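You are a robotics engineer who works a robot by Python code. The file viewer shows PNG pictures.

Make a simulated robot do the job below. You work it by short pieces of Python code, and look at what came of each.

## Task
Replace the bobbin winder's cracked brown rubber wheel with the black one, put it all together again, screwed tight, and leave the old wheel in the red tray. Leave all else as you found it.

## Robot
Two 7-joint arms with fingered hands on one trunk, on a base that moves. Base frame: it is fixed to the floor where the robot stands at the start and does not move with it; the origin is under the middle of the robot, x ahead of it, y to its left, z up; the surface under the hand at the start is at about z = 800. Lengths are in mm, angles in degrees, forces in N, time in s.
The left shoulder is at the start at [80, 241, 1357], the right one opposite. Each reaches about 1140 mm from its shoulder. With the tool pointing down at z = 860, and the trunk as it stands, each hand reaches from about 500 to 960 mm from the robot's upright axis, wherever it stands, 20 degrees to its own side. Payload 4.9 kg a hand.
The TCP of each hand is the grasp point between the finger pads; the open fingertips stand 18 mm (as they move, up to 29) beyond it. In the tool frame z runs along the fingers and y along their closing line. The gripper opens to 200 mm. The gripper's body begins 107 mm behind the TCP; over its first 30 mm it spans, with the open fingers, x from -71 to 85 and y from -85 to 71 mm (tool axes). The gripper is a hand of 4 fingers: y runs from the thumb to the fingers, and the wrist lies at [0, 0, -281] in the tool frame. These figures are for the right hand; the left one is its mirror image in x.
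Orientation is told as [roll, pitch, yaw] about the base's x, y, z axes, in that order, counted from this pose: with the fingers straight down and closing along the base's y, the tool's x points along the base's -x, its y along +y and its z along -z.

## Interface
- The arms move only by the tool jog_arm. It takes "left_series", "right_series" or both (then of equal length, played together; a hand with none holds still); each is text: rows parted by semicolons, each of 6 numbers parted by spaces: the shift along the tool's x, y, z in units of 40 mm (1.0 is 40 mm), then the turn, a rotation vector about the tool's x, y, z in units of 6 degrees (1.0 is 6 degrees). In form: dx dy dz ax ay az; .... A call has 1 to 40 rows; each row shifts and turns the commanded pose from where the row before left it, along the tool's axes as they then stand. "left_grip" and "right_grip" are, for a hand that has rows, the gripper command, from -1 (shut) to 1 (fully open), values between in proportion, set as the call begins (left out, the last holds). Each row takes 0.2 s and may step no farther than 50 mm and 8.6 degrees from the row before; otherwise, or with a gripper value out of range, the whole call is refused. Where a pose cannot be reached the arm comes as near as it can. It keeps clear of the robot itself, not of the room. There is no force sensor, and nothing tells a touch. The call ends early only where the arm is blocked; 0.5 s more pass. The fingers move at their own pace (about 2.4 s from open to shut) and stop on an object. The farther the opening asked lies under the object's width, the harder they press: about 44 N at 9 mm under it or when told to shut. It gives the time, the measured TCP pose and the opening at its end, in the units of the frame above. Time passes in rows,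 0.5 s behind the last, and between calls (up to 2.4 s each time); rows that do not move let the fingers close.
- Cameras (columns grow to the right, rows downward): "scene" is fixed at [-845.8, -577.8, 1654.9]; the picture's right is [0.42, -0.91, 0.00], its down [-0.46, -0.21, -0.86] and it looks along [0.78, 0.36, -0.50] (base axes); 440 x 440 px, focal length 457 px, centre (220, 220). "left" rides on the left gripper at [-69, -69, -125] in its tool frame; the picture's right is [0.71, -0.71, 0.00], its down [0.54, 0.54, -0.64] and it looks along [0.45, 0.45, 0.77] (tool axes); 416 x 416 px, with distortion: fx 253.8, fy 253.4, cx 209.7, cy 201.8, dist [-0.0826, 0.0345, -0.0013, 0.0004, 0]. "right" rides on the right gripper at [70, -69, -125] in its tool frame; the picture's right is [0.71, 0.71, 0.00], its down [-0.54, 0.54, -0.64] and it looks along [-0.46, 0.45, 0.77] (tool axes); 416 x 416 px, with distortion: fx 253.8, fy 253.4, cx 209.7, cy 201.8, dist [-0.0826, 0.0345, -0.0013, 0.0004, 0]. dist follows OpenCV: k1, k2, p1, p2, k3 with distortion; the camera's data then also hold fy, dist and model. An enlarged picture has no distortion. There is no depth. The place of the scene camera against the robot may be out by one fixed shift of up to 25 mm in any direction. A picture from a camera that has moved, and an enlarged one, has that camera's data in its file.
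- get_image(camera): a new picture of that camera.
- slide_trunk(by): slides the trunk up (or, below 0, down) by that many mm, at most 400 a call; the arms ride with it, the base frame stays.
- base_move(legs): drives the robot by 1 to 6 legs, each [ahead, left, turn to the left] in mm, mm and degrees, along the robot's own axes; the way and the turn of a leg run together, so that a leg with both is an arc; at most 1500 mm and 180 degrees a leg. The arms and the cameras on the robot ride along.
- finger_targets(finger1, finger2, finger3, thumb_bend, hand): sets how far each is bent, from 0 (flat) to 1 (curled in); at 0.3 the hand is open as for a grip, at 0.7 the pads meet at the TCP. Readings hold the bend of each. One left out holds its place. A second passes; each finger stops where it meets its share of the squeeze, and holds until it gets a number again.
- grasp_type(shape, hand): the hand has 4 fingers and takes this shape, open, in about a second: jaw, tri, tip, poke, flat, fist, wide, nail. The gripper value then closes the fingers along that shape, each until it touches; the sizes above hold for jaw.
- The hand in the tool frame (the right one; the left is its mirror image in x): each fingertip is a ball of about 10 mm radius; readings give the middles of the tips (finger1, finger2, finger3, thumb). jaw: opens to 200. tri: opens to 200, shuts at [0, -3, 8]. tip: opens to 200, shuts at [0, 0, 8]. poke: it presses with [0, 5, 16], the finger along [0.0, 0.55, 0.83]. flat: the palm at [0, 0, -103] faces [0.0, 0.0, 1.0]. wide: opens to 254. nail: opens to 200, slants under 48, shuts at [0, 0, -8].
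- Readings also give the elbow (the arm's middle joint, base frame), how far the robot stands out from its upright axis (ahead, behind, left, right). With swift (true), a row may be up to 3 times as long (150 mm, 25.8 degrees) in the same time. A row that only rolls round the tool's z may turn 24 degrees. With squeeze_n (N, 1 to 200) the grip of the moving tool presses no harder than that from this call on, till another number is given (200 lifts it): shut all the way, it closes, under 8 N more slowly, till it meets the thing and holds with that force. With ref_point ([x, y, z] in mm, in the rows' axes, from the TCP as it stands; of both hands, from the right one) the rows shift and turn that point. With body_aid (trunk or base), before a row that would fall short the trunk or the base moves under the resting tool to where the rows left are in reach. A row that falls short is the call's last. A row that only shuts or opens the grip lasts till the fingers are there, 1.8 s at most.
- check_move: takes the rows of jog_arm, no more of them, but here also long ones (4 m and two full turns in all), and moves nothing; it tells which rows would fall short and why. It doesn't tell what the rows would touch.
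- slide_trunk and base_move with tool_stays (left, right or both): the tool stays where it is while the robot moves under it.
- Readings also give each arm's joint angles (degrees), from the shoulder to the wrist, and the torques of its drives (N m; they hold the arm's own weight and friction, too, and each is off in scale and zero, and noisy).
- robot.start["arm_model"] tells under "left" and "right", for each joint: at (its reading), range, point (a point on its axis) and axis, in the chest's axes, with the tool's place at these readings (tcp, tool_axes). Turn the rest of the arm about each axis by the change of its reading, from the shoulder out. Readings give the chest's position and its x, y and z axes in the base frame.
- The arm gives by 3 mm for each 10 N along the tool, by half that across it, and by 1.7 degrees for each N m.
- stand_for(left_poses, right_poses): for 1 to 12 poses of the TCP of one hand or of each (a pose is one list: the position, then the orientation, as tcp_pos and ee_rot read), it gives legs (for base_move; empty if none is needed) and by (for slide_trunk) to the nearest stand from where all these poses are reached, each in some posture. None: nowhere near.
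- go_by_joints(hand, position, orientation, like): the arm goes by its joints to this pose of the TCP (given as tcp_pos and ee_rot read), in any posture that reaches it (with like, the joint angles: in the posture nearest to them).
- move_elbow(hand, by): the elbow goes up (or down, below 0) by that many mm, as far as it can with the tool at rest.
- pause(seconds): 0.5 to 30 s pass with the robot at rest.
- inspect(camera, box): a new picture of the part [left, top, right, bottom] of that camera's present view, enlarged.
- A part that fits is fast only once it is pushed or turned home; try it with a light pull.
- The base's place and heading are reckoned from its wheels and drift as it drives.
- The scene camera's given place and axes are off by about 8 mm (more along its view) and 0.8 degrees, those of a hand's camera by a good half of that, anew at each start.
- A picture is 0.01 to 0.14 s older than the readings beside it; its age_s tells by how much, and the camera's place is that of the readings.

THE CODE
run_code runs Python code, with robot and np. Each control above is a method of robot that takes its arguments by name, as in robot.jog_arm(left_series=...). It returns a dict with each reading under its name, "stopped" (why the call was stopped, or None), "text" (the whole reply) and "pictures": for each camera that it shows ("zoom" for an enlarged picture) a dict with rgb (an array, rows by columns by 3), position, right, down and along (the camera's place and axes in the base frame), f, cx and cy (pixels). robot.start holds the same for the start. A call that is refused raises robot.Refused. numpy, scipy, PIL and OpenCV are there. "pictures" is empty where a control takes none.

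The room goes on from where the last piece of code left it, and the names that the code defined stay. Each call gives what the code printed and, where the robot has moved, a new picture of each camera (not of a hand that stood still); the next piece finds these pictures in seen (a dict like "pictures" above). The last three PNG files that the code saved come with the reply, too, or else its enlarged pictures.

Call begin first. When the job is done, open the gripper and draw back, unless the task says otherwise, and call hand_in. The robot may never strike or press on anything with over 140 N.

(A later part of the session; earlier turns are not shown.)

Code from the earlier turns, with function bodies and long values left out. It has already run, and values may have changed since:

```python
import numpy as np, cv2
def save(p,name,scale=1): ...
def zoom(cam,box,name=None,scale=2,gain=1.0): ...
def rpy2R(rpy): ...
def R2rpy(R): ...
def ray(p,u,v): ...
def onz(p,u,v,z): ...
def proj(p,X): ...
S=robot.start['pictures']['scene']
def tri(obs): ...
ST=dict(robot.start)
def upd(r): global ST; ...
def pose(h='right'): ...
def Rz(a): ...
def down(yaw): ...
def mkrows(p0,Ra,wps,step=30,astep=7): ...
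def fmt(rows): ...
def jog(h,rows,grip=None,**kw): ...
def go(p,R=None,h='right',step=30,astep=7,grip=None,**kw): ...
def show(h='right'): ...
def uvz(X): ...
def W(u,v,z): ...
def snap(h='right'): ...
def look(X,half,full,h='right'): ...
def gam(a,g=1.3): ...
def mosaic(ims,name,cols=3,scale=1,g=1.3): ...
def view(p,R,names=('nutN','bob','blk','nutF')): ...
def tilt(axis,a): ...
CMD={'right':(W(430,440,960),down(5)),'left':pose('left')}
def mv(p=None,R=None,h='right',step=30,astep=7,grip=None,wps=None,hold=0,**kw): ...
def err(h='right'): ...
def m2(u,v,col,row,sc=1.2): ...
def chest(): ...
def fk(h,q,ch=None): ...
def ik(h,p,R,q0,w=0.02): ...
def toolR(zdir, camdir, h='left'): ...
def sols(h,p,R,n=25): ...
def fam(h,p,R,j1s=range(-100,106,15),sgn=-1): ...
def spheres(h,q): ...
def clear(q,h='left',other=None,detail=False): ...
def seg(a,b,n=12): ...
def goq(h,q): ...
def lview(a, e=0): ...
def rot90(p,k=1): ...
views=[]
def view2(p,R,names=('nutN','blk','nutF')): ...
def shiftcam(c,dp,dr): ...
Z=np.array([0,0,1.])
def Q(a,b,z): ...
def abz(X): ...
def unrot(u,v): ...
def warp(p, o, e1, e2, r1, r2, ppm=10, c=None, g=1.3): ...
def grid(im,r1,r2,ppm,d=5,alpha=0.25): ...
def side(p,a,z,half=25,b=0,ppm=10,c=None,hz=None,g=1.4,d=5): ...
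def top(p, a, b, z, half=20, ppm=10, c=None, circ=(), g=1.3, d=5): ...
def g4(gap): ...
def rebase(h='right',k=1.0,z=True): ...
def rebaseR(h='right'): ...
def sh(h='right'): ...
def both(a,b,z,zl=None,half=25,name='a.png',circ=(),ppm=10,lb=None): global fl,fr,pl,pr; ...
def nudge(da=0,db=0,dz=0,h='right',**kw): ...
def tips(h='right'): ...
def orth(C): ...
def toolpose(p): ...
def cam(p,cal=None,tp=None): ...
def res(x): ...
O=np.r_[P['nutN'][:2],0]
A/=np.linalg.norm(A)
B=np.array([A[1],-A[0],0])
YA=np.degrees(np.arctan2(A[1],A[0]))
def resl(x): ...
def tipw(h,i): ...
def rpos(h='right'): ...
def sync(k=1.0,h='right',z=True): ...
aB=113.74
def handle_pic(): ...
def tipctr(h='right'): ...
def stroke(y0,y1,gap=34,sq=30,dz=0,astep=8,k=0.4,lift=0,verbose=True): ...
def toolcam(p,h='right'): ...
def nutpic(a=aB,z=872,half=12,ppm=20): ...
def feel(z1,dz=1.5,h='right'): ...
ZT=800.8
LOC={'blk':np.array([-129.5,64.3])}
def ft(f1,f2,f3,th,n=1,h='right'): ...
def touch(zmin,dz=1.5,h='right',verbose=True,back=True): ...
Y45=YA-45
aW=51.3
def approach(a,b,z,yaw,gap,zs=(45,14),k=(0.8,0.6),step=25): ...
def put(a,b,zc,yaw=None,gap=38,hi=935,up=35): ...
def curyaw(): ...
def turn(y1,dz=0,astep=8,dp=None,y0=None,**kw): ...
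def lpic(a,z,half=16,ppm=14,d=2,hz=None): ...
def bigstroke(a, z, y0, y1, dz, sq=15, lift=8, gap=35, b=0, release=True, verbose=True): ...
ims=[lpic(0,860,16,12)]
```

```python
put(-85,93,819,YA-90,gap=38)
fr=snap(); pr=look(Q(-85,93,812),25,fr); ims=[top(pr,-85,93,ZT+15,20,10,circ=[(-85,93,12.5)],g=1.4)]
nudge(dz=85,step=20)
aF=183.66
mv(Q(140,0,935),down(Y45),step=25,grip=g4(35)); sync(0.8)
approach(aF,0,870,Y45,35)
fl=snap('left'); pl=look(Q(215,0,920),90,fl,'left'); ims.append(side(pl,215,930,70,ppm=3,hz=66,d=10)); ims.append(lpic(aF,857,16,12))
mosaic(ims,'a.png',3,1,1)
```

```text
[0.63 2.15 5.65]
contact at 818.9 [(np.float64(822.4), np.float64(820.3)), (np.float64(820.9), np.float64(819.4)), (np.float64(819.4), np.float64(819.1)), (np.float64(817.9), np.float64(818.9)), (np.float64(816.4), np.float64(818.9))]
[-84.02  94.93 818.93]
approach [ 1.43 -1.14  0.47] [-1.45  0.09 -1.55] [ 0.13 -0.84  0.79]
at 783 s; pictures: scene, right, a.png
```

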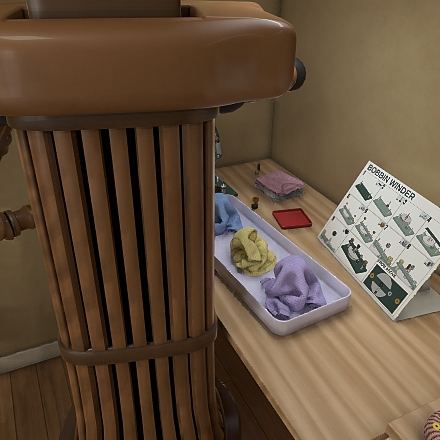

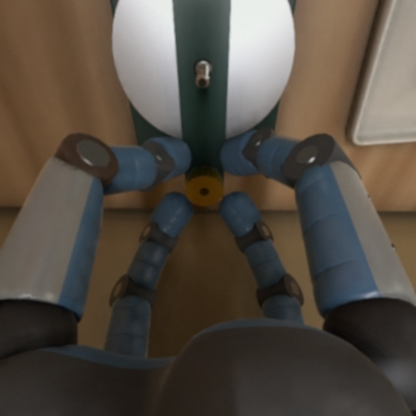

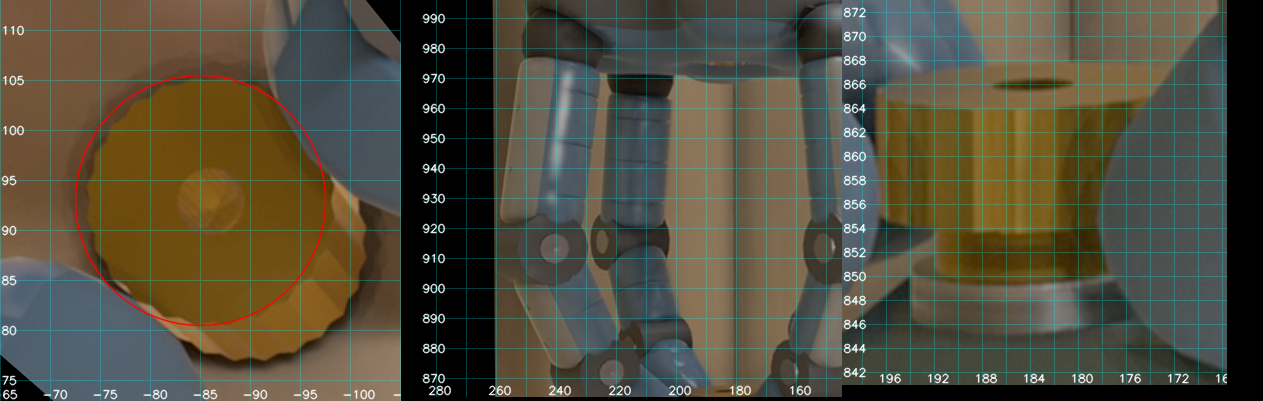

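```python
LOC['n1']=np.array([-86,93.])
nudge(dz=8); turn(YA-90,astep=8); sh(); turn(YA-135,astep=8); sh(); sync(0.6); mv(Q(aF,0,870.3))
mv(grip=-1,squeeze_n=35); sh(); tips()
for y in (YA-90,YA-45,YA,YA+45):
    turn(y,dz=0.1); sh()
mv(grip=g4(34)); ims=[lpic(aF,858,12,12)]
for i in range(8):
    bigstroke(aF,871.5+0.5*i,YA-135,YA+45,0.6,gap=34); ims.append(lpic(aF,858,12,12))
mosaic(ims,'a.png',5,1,1)
```

```text
right abz [182.74  -1.19 879.6 ] rot [0.0, 0.1, -37.8] err [-0.92 -1.19  1.6 ] gap 35.3 t 784.7
right abz [183.13  -1.5  879.3 ] rot [-0.1, 0.0, -83.0] err [-0.53 -1.5   1.3 ] gap 35.3 t 786.4
right abz [184.3   0.5 869.7] rot [0.0, -0.2, -83.0] err [ 0.64  0.5  -0.6 ] gap 20.9 t 789.0
  tips [18.2 18.3 18.  18.4] z [7.  6.7 8.  5.8] ctr ab [ 0.04 -0.11]
right abz [184.02   0.47 869.9 ] rot [0.1, -0.2, -37.7] err [ 0.36  0.47 -0.5 ] gap 20.9 t 790.6
right abz [183.39   1.46 869.8 ] rot [0.2, 0.1, 7.6] err [-0.27  1.46 -0.7 ] gap 21.0 t 792.2
right abz [183.36   1.74 869.9 ] rot [0.2, 0.3, 52.6] err [-0.3   1.74 -0.7 ] gap 20.9 t 793.7
right abz [184.98   0.23 870.7 ] rot [0.2, 0.2, 97.5] err [1.32 0.23 0.  ] gap 21.0 t 795.2
at [181.94   0.38 871.16] ctr [1.1 0.6] end [184.2   -0.04 870.64] 97.3 gap 16.6 tq7 0.12 lat [-1.0, 0.5, 0.1]
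at [183.94   0.54 871.42] ctr [0.07 0.5 ] end [183.98  -0.13 872.27] 97.3 gap 19.3 tq7 0.13 lat [-0.8, -0.2, -0.2]
at [184.45   0.74 872.74] ctr [ 0.11 -0.46] end [183.69  -0.02 873.16] 97.1 gap 21.8 tq7 0.21 lat [-0.5, -0.0, 0.7]
at [182.38  -1.14 872.08] ctr [0.99 1.48] end [183.99   1.6  873.16] 97.6 gap 16.9 tq7 0.13 lat [-1.2, 0.3, -0.4]
at [184.14   0.21 873.62] ctr [0.71 0.07] end [184.73   0.26 874.31] 97.3 gap 18.7 tq7 0.19 lat [0.3, 0.7, -0.5]
at [184.6   -0.1  873.89] ctr [-1.28 -0.56] end [183.71   0.3  874.37] 97.1 gap 17.5 tq7 0.15 lat [0.1, -0.2, 0.5]
at [183.84  -1.28 874.41] ctr [0.25 0.39] end [183.92   0.7  875.06] 97.4 gap 17.1 tq7 0.15 lat [-0.1, -0.8, -0.1]
at [184.09  -0.73 872.89] ctr [-0.35  0.71] end [184.43   0.02 874.23] 97.7 gap 17.1 tq7 0.15 lat [0.5, 0.5, 0.9]
at 889 s; pictures: scene, right, a.png
```

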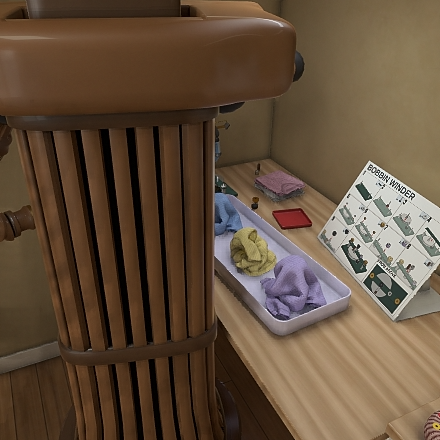

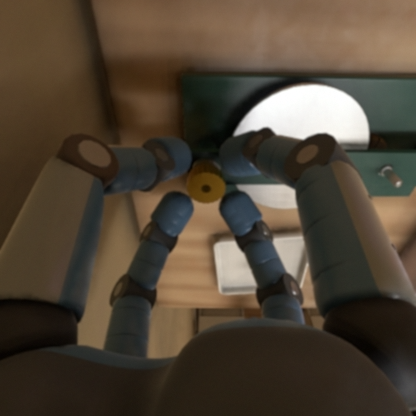

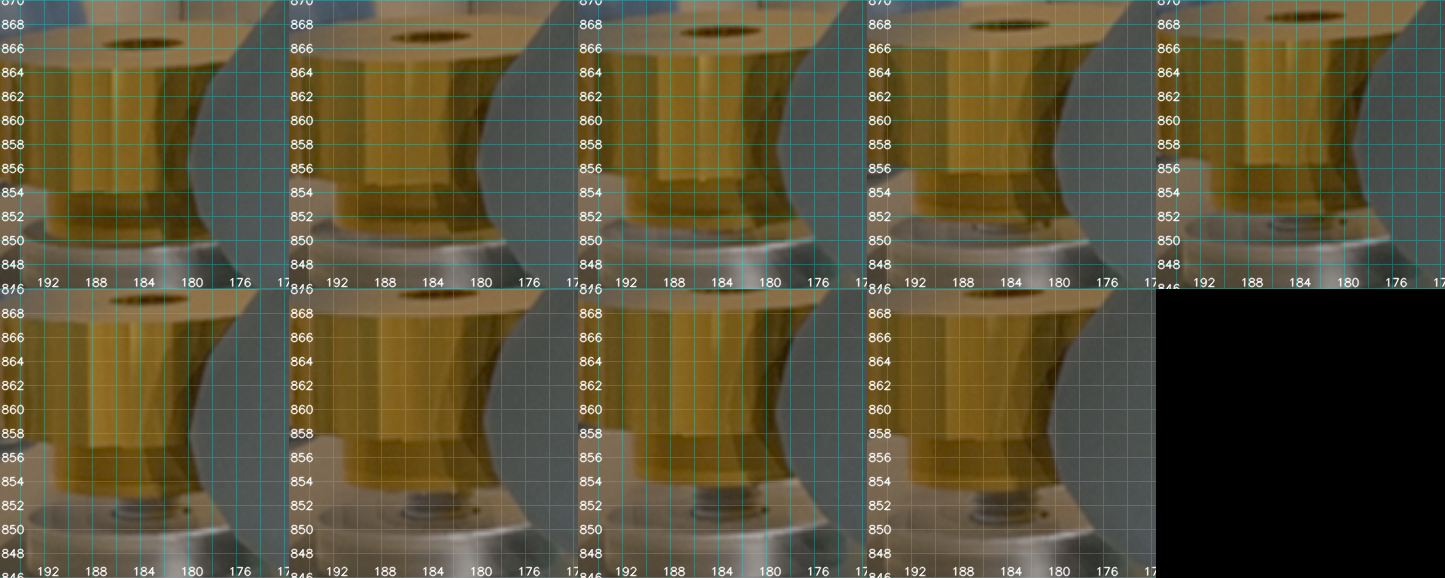

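```python
nudge(dz=8); turn(Y45,astep=22); sync(0.7); mv(Q(aF,0,874.0)); print(sync(0))
mv(grip=-1,squeeze_n=14); sh(); tips()
nudge(dz=6,step=2); nudge(dz=14,step=3); ims=[lpic(aF,862,16,12)]
nudge(dz=50,step=15); mv(Q(110,100,960),step=20)
zs=zoom('scene',[180,140,360,320]); ims.append(zs)
s0=cv2.resize(S['rgb'][160:215,235:320],None,fx=6,fy=6,interpolation=cv2.INTER_CUBIC); s1=cv2.resize(robot.get_image(camera='scene')['pictures']['scene']['rgb'][160:215,235:320],None,fx=6,fy=6,interpolation=cv2.INTER_CUBIC)
mosaic([s0,s1],'b.png',2,1,1.3)
mv(Q(110,160,1020),step=20); fr=snap()
def topmap(p,a0,a1,b0,b1,z,ppm=1.5,d=50):
    r1=(a1,a0); r2=(b0,b1); return grid(warp(p,O+Z*z,A,B,r1,r2,ppm),r1,r2,ppm,d)
ims+= [topmap(fr,-200,150,50,380,820,1.25),topmap(views[6]['full'],-200,150,50,380,820,1.25)]
mosaic(ims,'a.png',2,1,1)
```

```text
[ 1.11 -0.72 -0.7 ]
right abz [183.95  -0.11 873.7 ] rot [-0.1, 0.2, 7.4] err [ 0.29 -0.11 -0.3 ] gap 20.2 t 892.7
  tips [17.9 18.5 18.8 18.9] z [6.7 9.4 8.1 8.2] ctr ab [0.18 0.46]
at 899 s; pictures: scene, right, b.png, a.png
```

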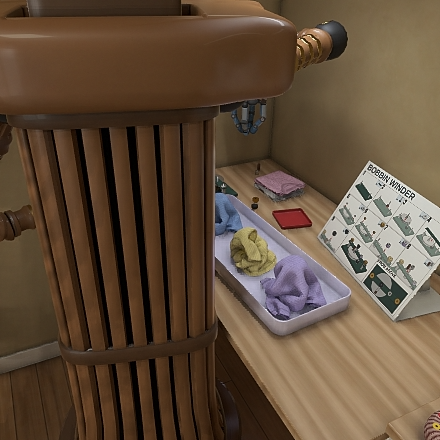

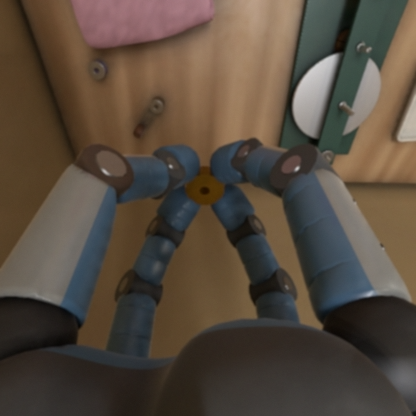

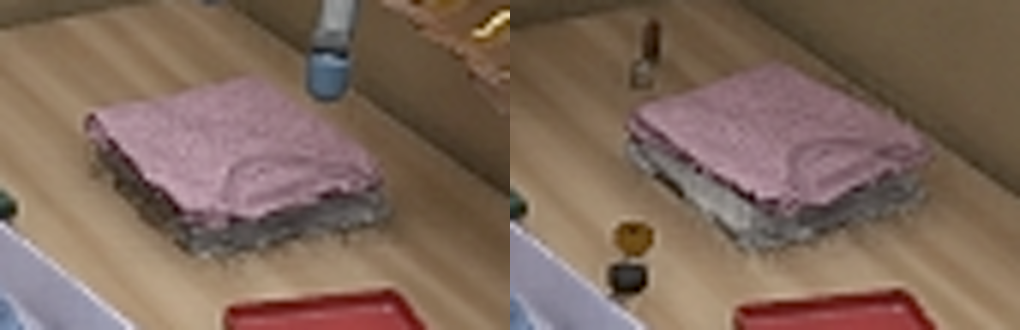

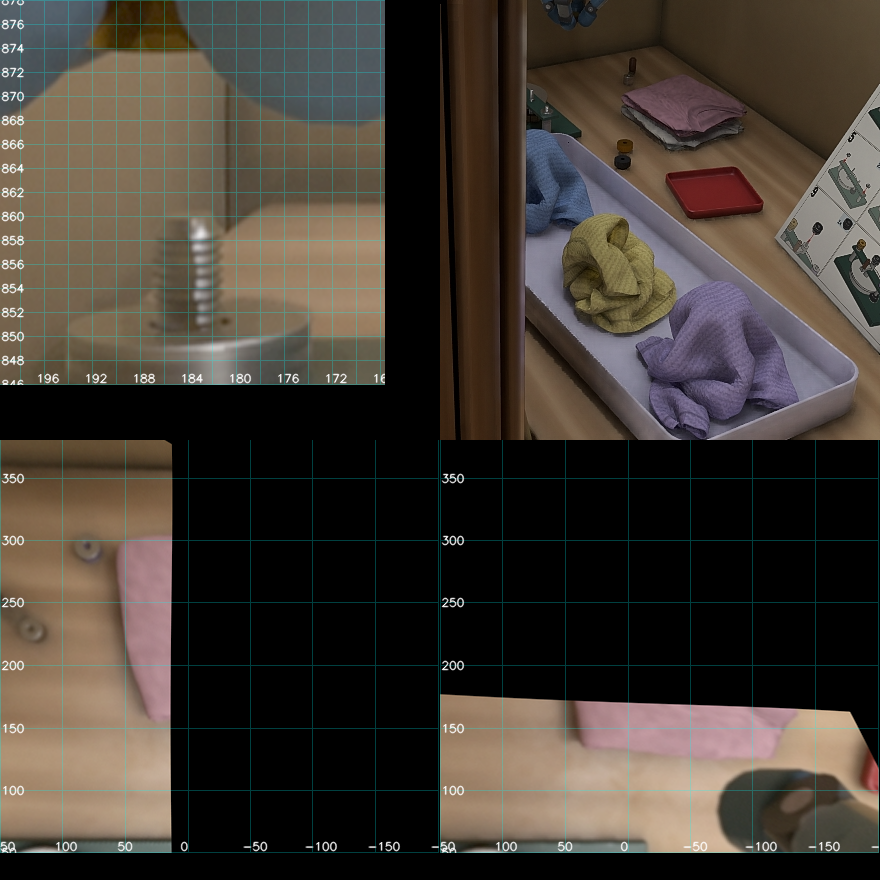

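```python
mv(Q(60,230,1040),down(Y45),step=25); f1=snap(); g1=look(Q(-20,230,830),140,f1)
mv(Q(-40,130,1040),down(Y45+90),step=25); f2=snap(); g2=look(Q(-20,230,830),140,f2)
mv(Q(100,230,1040),down(Y45),step=25); f3=snap()
mosaic([topmap(f1,-180,200,40,400,850,1.4),topmap(f2,-180,200,40,400,850,1.4),topmap(f3,-180,200,40,400,850,1.4),gam(zoom('scene',[240,150,320,215])['rgb'],1.4)],'a.png',2,1,1)
```

```text
at 907 s; pictures: scene, right, a.png
```

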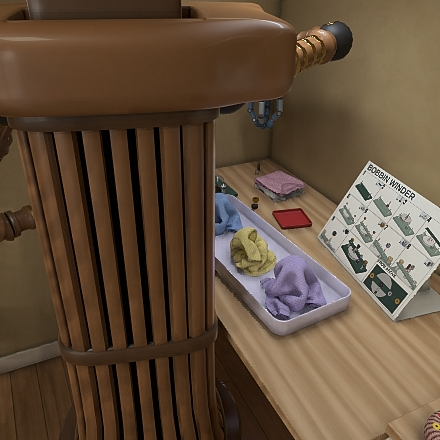

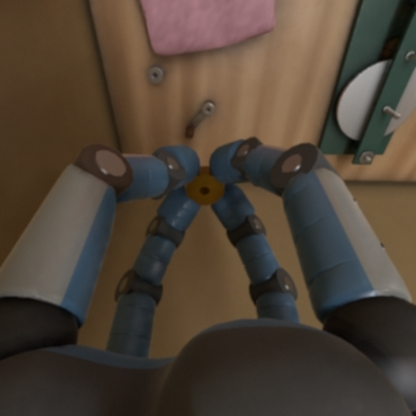

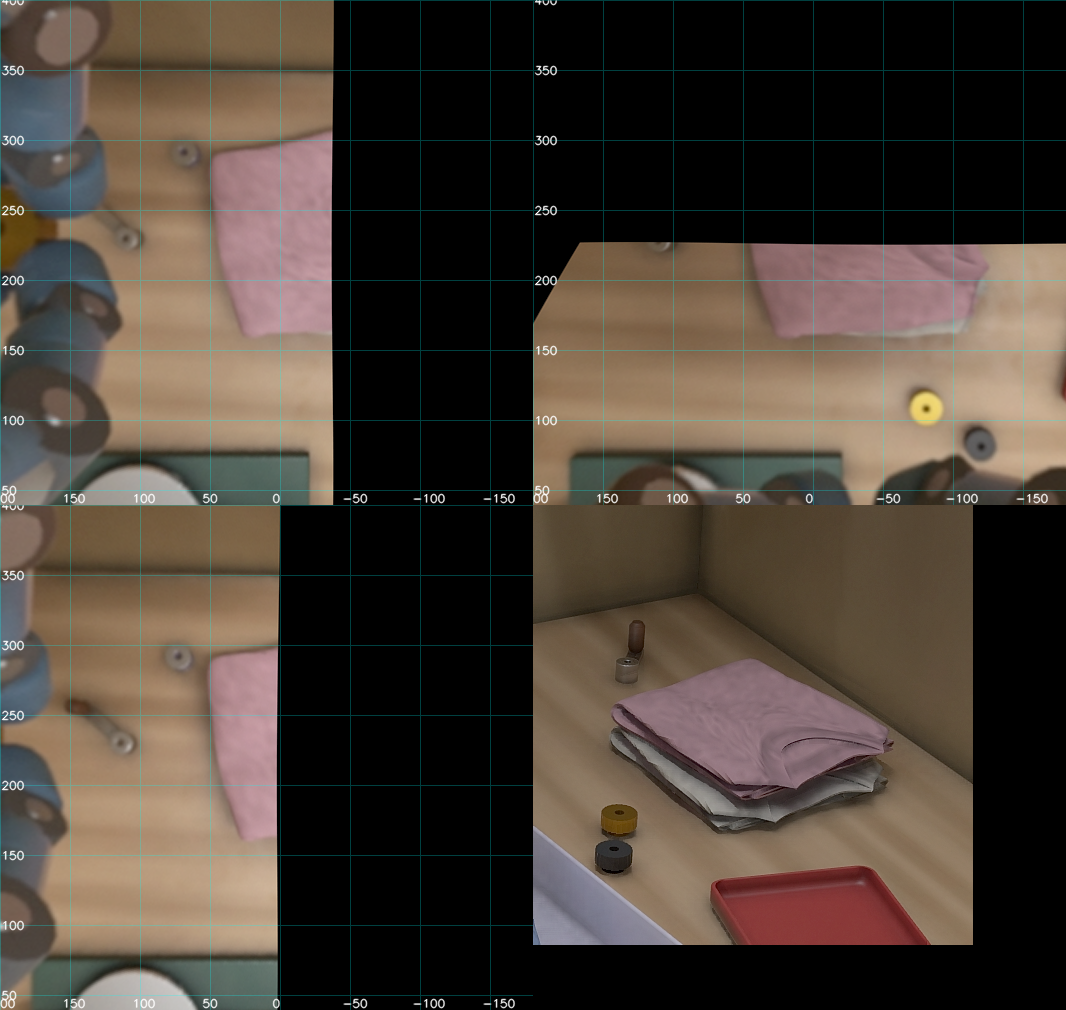

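```python
mv(Q(12,93,960),down(Y45),step=25)
put(12,93,819,Y45,gap=36)
fr=snap(); pr=look(Q(12,93,812),25,fr); ims=[top(pr,12,93,ZT+15,20,10,circ=[(12,93,12.5)],g=1.4)]
nudge(dz=85,step=20)
mv(Q(92,0,945),down(YA-135),step=25,grip=0.9,hold=3); fr=snap()
TOPV=[look(Q(a,0,850),18,fr) for a in (0,aW,aB,aF)]
mosaic(ims+[top(p,a,0,z,16,12.5,d=2,g=1.5) for p,a,z in zip(TOPV,(0,aW,aB,aF),(851.7,848.2,848.2,851.7))],'a.png',3,1,1)
```

```text
[-1.68  1.16  0.55]
contact at 821.9 [(np.float64(825.3), np.float64(825.5)), (np.float64(823.8), np.float64(824.5)), (np.float64(822.3), np.float64(822.6)), (np.float64(820.8), np.float64(822.2)), (np.float64(819.3), np.float64(821.9))]
[ 10.73  95.06 822.9 ]
at 922 s; pictures: scene, right, a.png
```

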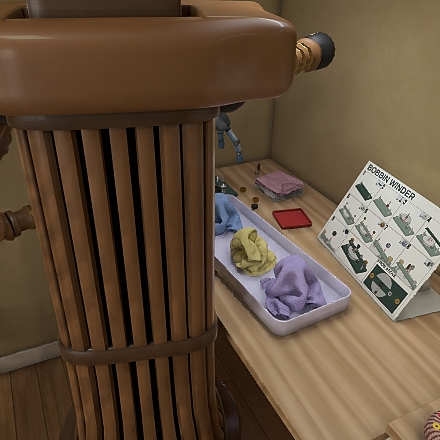

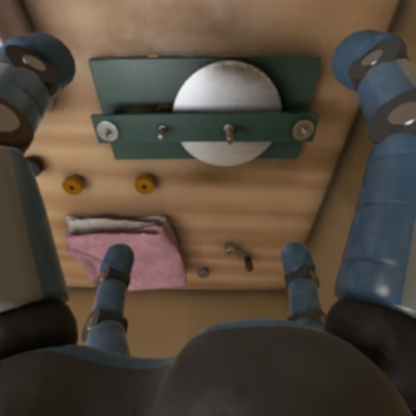

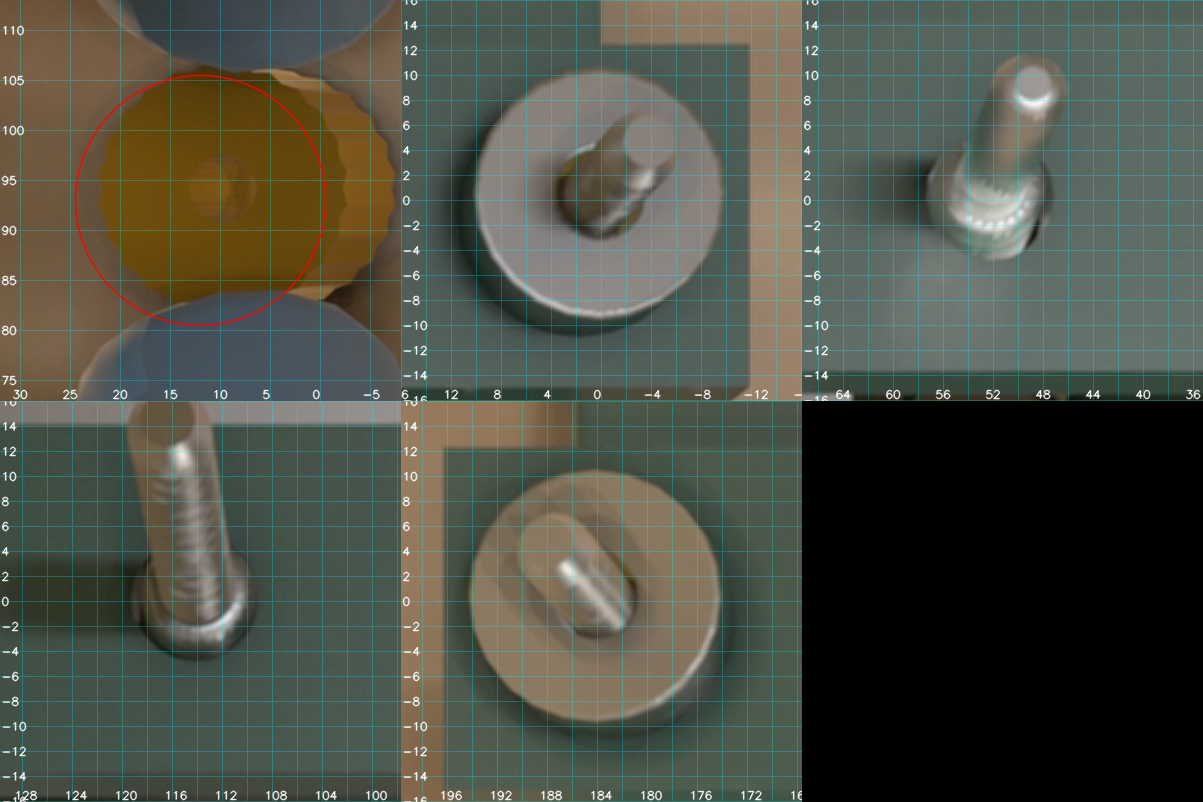

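```python
LOC['n2']=np.array([9.8,94.2]); aM=91.8
mv(Q(aM,0,945),down(YA-45)); mv(R=down(YA)); upd(robot.grasp_type(shape='tip',hand='right')); mv(grip=g4(42),hold=1)
approach(aM,0,853.3,YA,42,zs=(50,20))
def lwide(z=850,hz=30,ppm=5.5,a0=-25,a1=210):
    fl=snap('left'); out=[]
    n=3; w=(a1-a0)/n
    for i in range(n)[::-1]:
        a=a0+w*(i+.5); out.append(side(look(Q(a,0,z),w/2*1.05,fl,'left'),a,z,w/2,ppm=ppm,hz=hz,g=1.5,d=10))
    return np.hstack(out)
ims=[lwide()]
mv(grip=g4(19),squeeze_n=20); mv(hold=1); sh(); print(ST['right_fingertips'])
nudge(dz=5,step=1.7); sh(); print(ST['right_fingertips'],ST['right_joint torques']); ims.append(lwide())
mosaic(ims,'a.png',1,1,1)
```

```text
approach [ 0.73 -1.22  2.02] [-1.31  1.25 -1.15] [ 0.49 -0.3  -0.4 ]
right abz [ 92.46   0.08 853.6 ] rot [0.1, 0.0, 52.5] err [0.66 0.08 0.3 ] gap 31.1 t 936.6
[[115.8, -0.1, 6.2], [0.7, 20.1, 6.2], [-117.9, -0.6, 6.1], [0.8, -20.9, 5.7]]
right abz [ 91.43   2.02 858.4 ] rot [0.1, 0.0, 52.5] err [-0.37  2.02  0.1 ] gap 31.1 t 937.6
[[115.8, -0.1, 6.2], [0.7, 20.1, 6.2], [-116.1, -0.1, 5.6], [0.8, -20.9, 5.7]] [-1.0, 27.92, 8.36, -2.81, -0.57, -0.16, 0.16]
at 938 s; pictures: scene, right, a.png
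```

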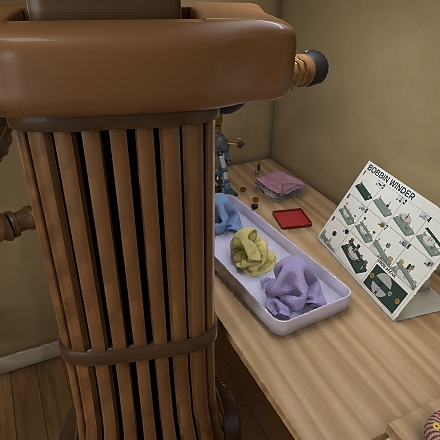

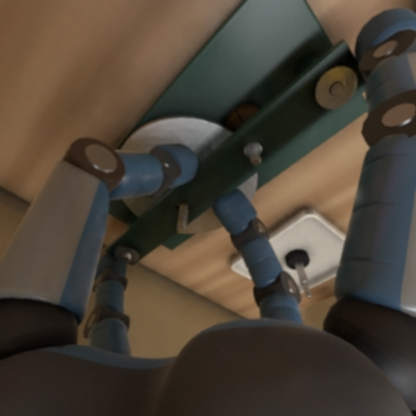

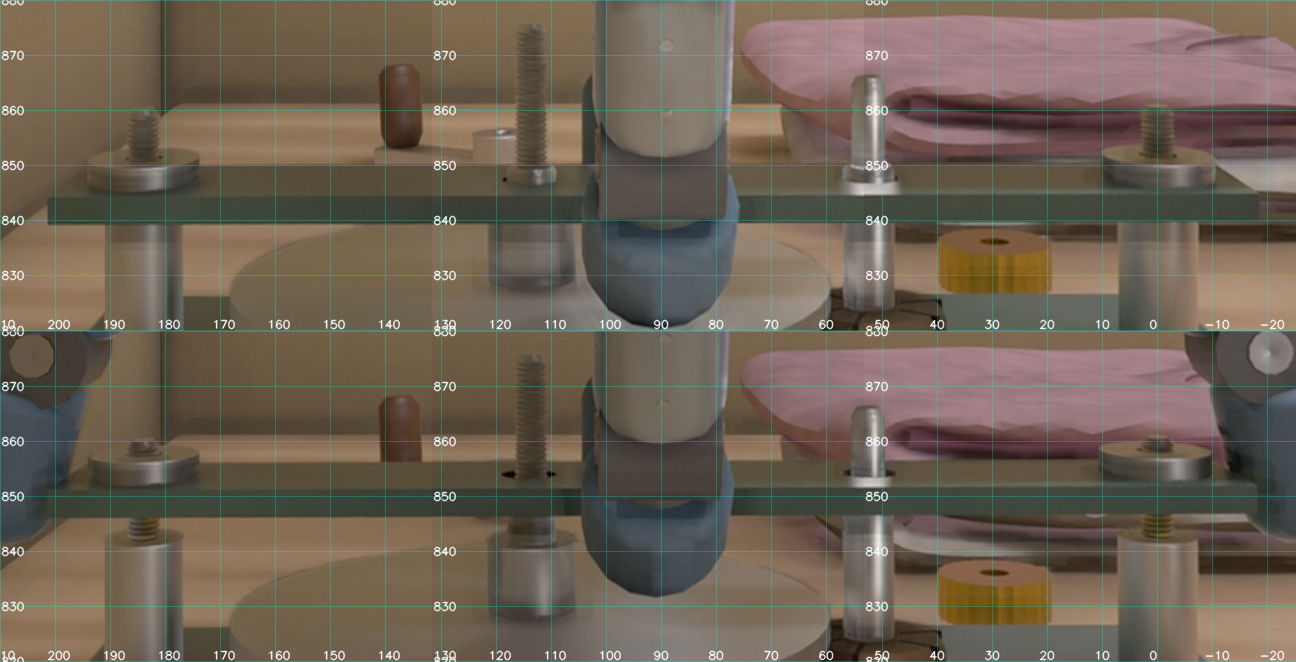

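```python
nudge(dz=14,step=2); sh(); ims=[lwide(860)]
nudge(dz=24,step=3); sh(); print(ST['right_fingertips']); ims.append(lwide(875))
mosaic(ims,'a.png',1,1,1)
fr=snap(); zb=CMD['right'][0][2]-3.3
BR0=[look(Q(a,0,zb),18,fr) for a in (0,aF)]
mosaic([top(p,a,0,zb+3.5,16,12.5,d=2,g=1.5) for p,a in zip(BR0,(0,aF))],'b.png',2,1,1)
```

```text
right abz [ 92.57   0.38 872.7 ] rot [0.1, 0.0, 52.5] err [0.77 0.38 0.4 ] gap 31.1 t 939.3
right abz [ 92.35   0.42 897.5 ] rot [0.1, 0.0, 52.5] err [0.55 0.42 1.2 ] gap 31.1 t 941.3
[[115.8, -0.1, 6.2], [0.7, 20.1, 6.2], [-116.1, -0.1, 5.6], [0.8, -20.9, 5.7]]
at 941 s; pictures: scene, right, a.png, b.png
```

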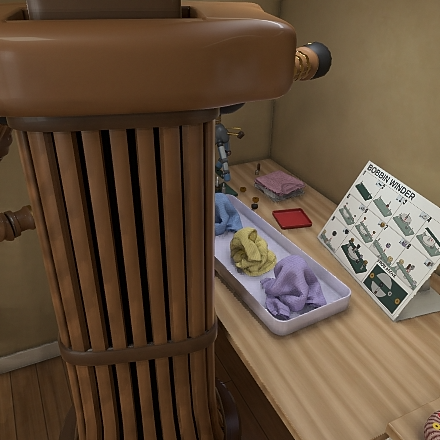

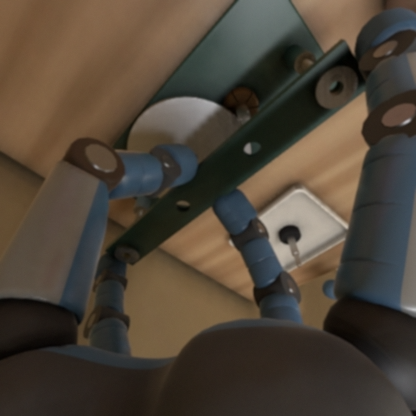

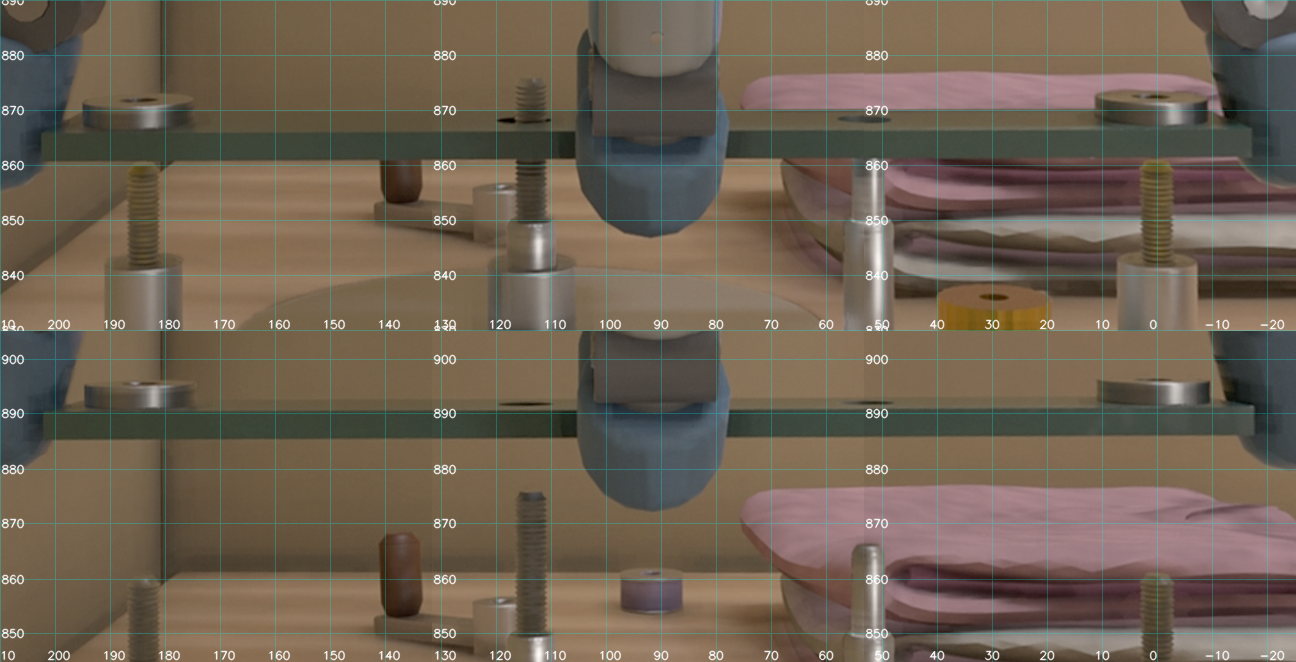

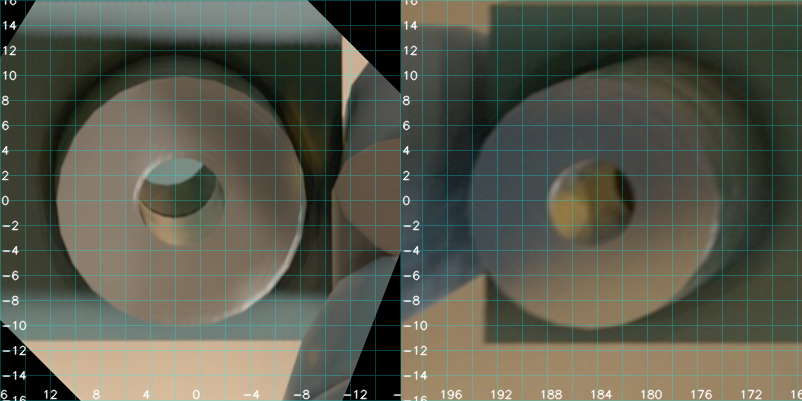

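```python
nudge(dz=15,step=5)
mv(Q(aM,91,912),step=8); mv(Q(-34,91,912),step=8); print(sync(0.8))
mv(Q(-34,91,850),step=8); print(sync(0.8))
mv(Q(-34,91,833),step=5); print(sync(0.5))
fr=snap(); ims=[fr]
touch(818,dz=1.2)
print(abz(rpos()),ST['right_fingertips']); mosaic(ims+[snap(),zoom('scene',[225,165,305,225])],'a.png',3,1,1.3)
```

```text
[-0.36  0.23 -1.23]
[ 1.16  0.13 -0.2 ]
[0.23 1.3  2.43]
contact at 823.0 [(np.float64(824.6), np.float64(824.6)), (np.float64(823.4), np.float64(824.6)), (np.float64(822.2), np.float64(823.3)), (np.float64(821.0), np.float64(823.0)), (np.float64(819.8), np.float64(823.0))]
[-34.62  92.02 824.29] [[115.8, -0.1, 6.2], [0.7, 20.1, 6.2], [-116.0, 0.4, 6.1], [0.8, -20.9, 5.7]]
at 958 s; pictures: scene, right, a.png
```

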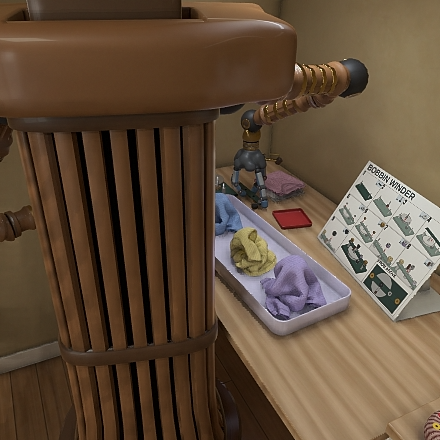

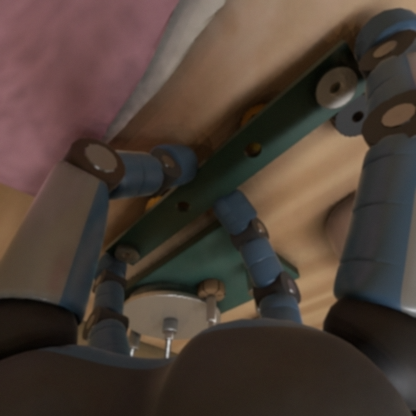

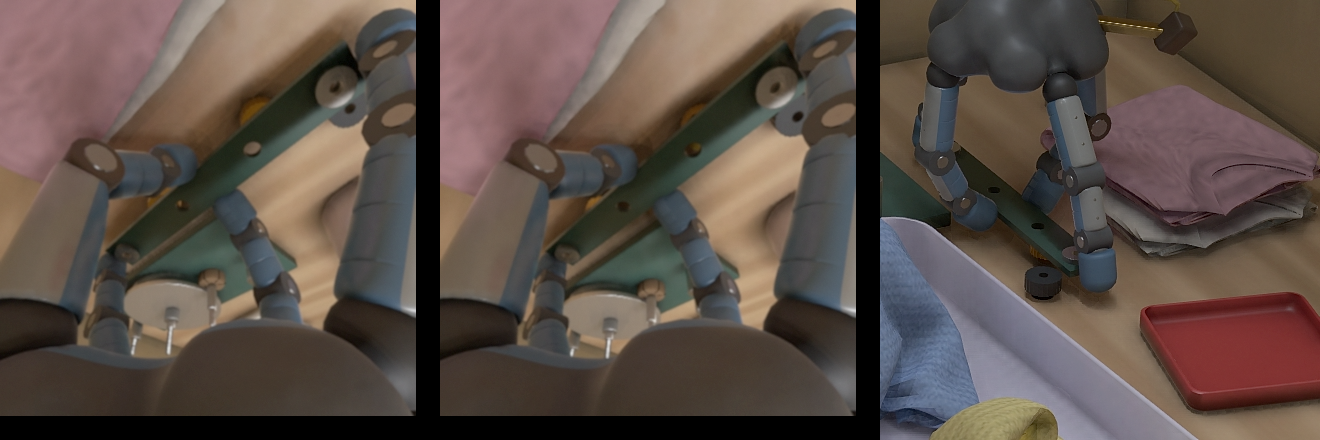

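```python
BRPOSE=abz(rpos())
mv(grip=g4(37)); mv(hold=3); print(ST['right_fingertips'])
nudge(dz=20,step=5); fr=snap(); BR1=[look(Q(a,91,824),18,fr) for a in (-34-aM,-34+aM)]
ims=[top(p,a,91,824.3,16,12.5,d=2,g=1.5) for p,a in zip(BR1,(-34-aM,-34+aM))]
nudge(dz=90,step=15); upd(robot.grasp_type(shape='jaw',hand='right')) ; 
mv(Q(aB-10,0,945),down(Y45),grip=g4(135),step=22); mv(hold=1)
fr=snap(); ims.append(fr); mosaic(ims,'a.png',3,1,1)
save(lwide(828,30),'b.png')
```

```text
[[115.8, -0.1, 6.2], [0.2, 24.3, 6.4], [-116.0, 0.4, 6.1], [-0.3, -23.7, 5.8]]
at 967 s; pictures: scene, right, a.png, b.png
```

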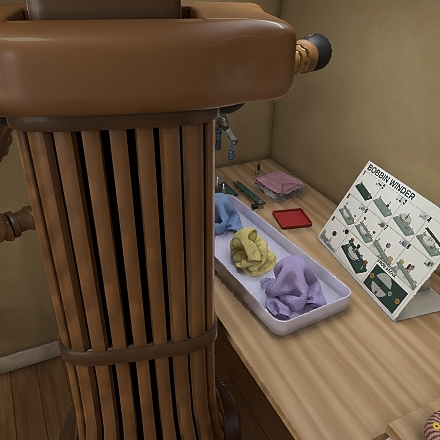

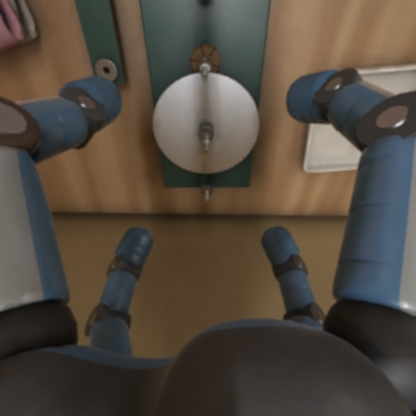

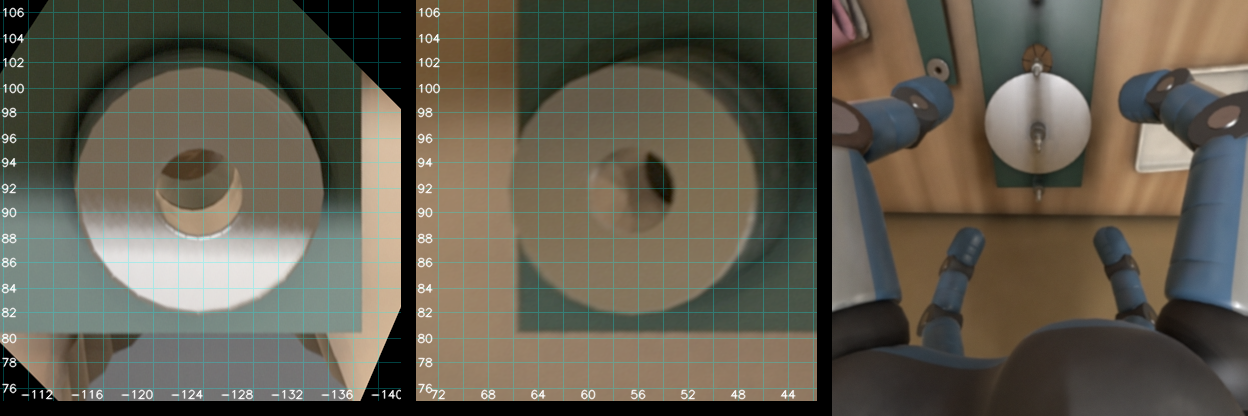

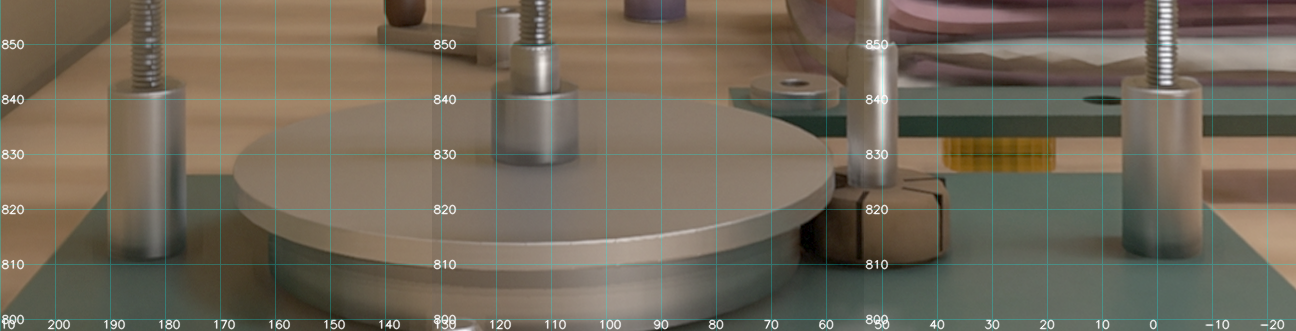

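```python
LOC['bridge']=np.array([-34.6,91.75])
approach(aB,0,834.3,Y45,124,zs=(60,22))
ims=[lwide(828,30)]; print(ST['right_fingertips'])
mv(grip=-1,squeeze_n=36); mv(hold=1); sh(); tips(); print(ST['right_joint torques']); FWGRIP=abz(rpos()); print(FWGRIP)
nudge(dz=6,step=2); sh(); tips(); print(ST['right_joint torques']); ims.append(lwide(828,30))
mosaic(ims,'a.png',1,1,1)
```

```text
approach [0.59 1.08 1.05] [ 0.37 -2.72  0.81] [-0.95  1.56  0.25]
[[71.4, 0.6, 8.0], [-0.2, 71.3, 8.2], [-70.6, 0.1, 8.2], [0.6, -70.3, 7.6]]
right abz [114.69   0.22 833.5 ] rot [-0.1, 0.1, 7.3] err [ 0.95  0.22 -0.8 ] gap 31.5 t 973.8
  tips [10.1 12.3  6.7 11.9] z [ 0.6  0.6 -3.3  0.9] ctr ab [-1.06 -1.34]
[-1.94, 29.1, 8.38, -2.19, -0.25, -0.08, 0.14]
[114.71   0.46 832.89]
right abz [112.27   1.33 839.5 ] rot [-0.2, 0.1, 7.3] err [-1.47  1.33 -0.8 ] gap 26.1 t 975.7
  tips [ 9.3 11.9  6.4  9.6] z [ 0.6  1.6 -2.4  0.8] ctr ab [-0.21 -1.84]
[-1.65, 29.24, 8.09, -2.56, -0.38, 0.05, 0.22]
at 976 s; pictures: scene, right, a.png
```

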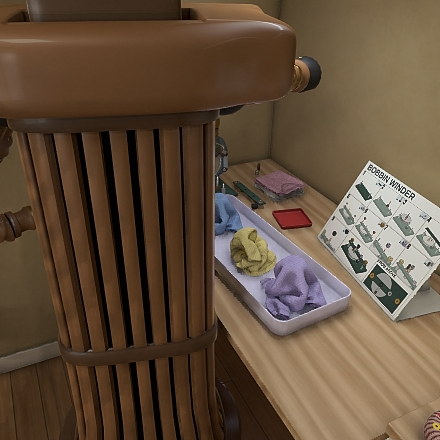

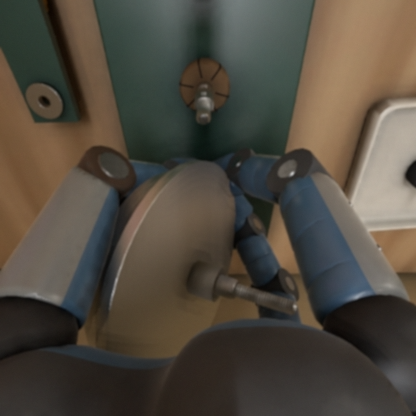

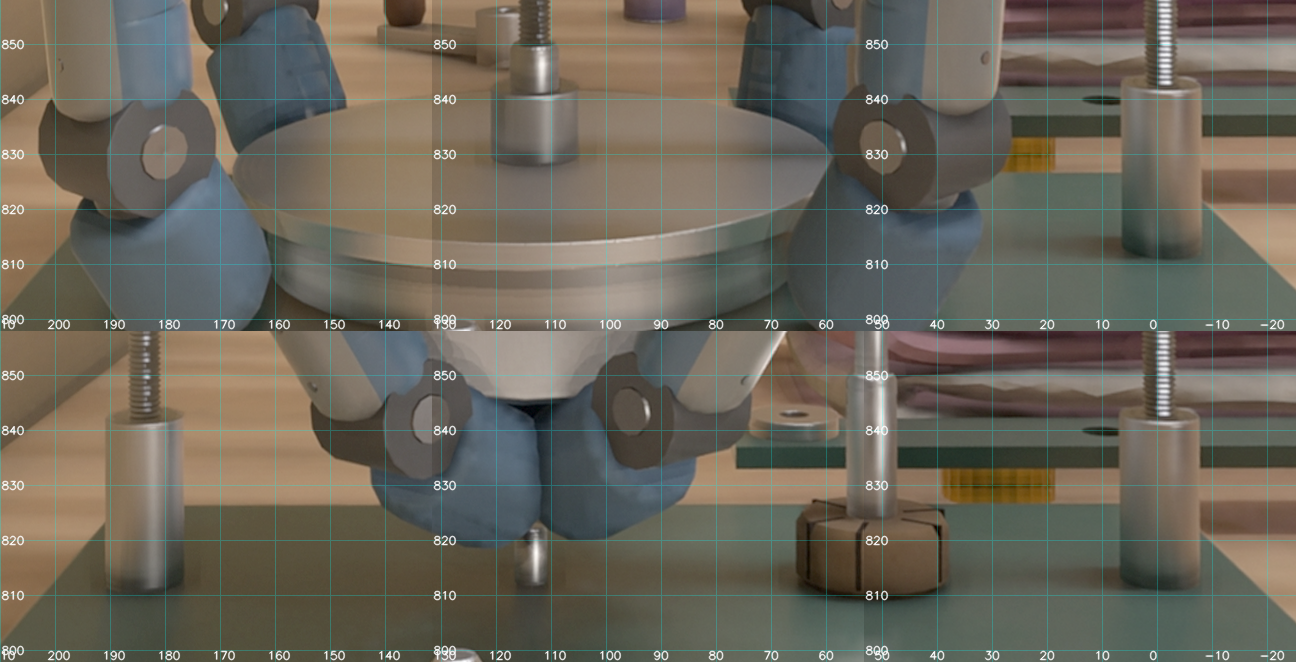

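```python
fl=snap('left'); pl=look(Q(aB,0,890),85,fl,'left'); fr=snap(); pr=zoom('right',[70,130,330,390])
mosaic([side(pl,aB,890,80,ppm=4.5,d=10,g=1.5),cv2.resize(gam(pr['rgb'],1.6),(720,720),interpolation=cv2.INTER_CUBIC)],'a.png',2,1,1)
print(ST['right_fingertips'],ST['right_bend'])
```

```text
[[9.3, 1.1, 0.6], [0.8, 11.9, 1.6], [-6.4, 1.5, -2.4], [0.5, -9.6, 0.8]] [0.72, 0.72, 0.74, 0.66]
at 976 s; pictures: a.png
```

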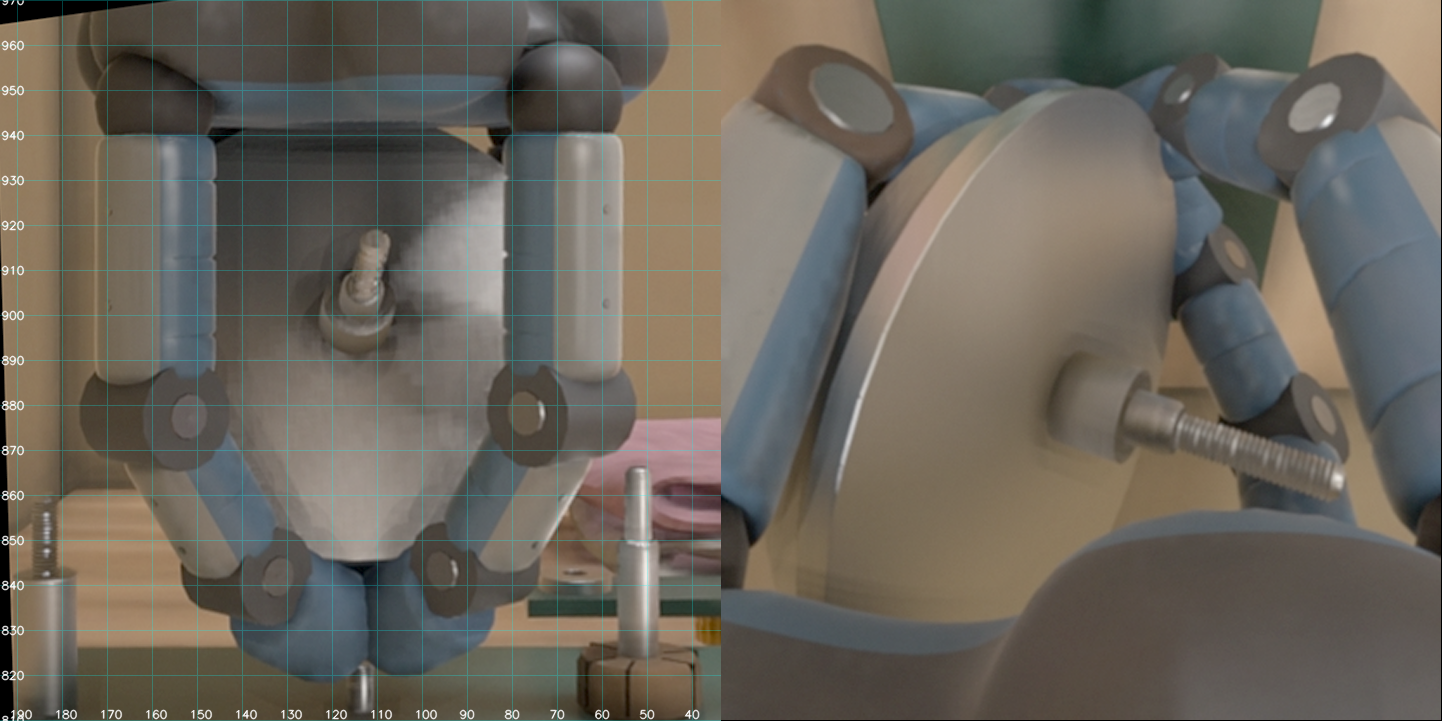

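```python
nudge(dz=70,step=6); print(ST['right_fingertips'])
mv(Q(165,105,905),step=8)
RT=tilt(A,15)@down(Y45); print('tool z in abz',abz(O+RT[:,2]))
if RT[:,2]@B>0: RT=tilt(A,-15)@down(Y45); print('tool z in abz',abz(O+RT[:,2]))
mv(R=RT,astep=2); print(sync(0.8))
mv(Q(165,105,835),step=8); print(sync(0.7)); print([tipw('right',i) for i in range(4)])
def cagepic(name='a.png'):
    fl=snap('left'); c=abz(CMD['right'][0]); pl=look(Q(c[0],c[1]+20,860),95,fl,'left'); fr=snap()
    mosaic([side(pl,c[0],865,85,b=c[1]+20,ppm=3.2,hz=80,d=10,g=1.6),cv2.resize(gam(fr['rgb'],1.5),(513,513),interpolation=cv2.INTER_CUBIC)],name,2,1,1)
cagepic()
```

```text
[[10.4, 1.1, 1.0], [1.4, 12.3, 0.6], [-6.1, 2.3, -1.1], [0.2, -9.8, 1.7]]
tool z in abz [ 0.   -0.26 -0.97]
[ 0.81 -0.3  -0.45]
[ 1.28  0.49 -1.91]
[array([159.58,  97.3 , 834.15]), array([173.58,  95.19, 833.52]), array([170.27, 108.95, 834.22]), array([159.11, 111.51, 829.56])]
at 987 s; pictures: scene, right, a.png
```

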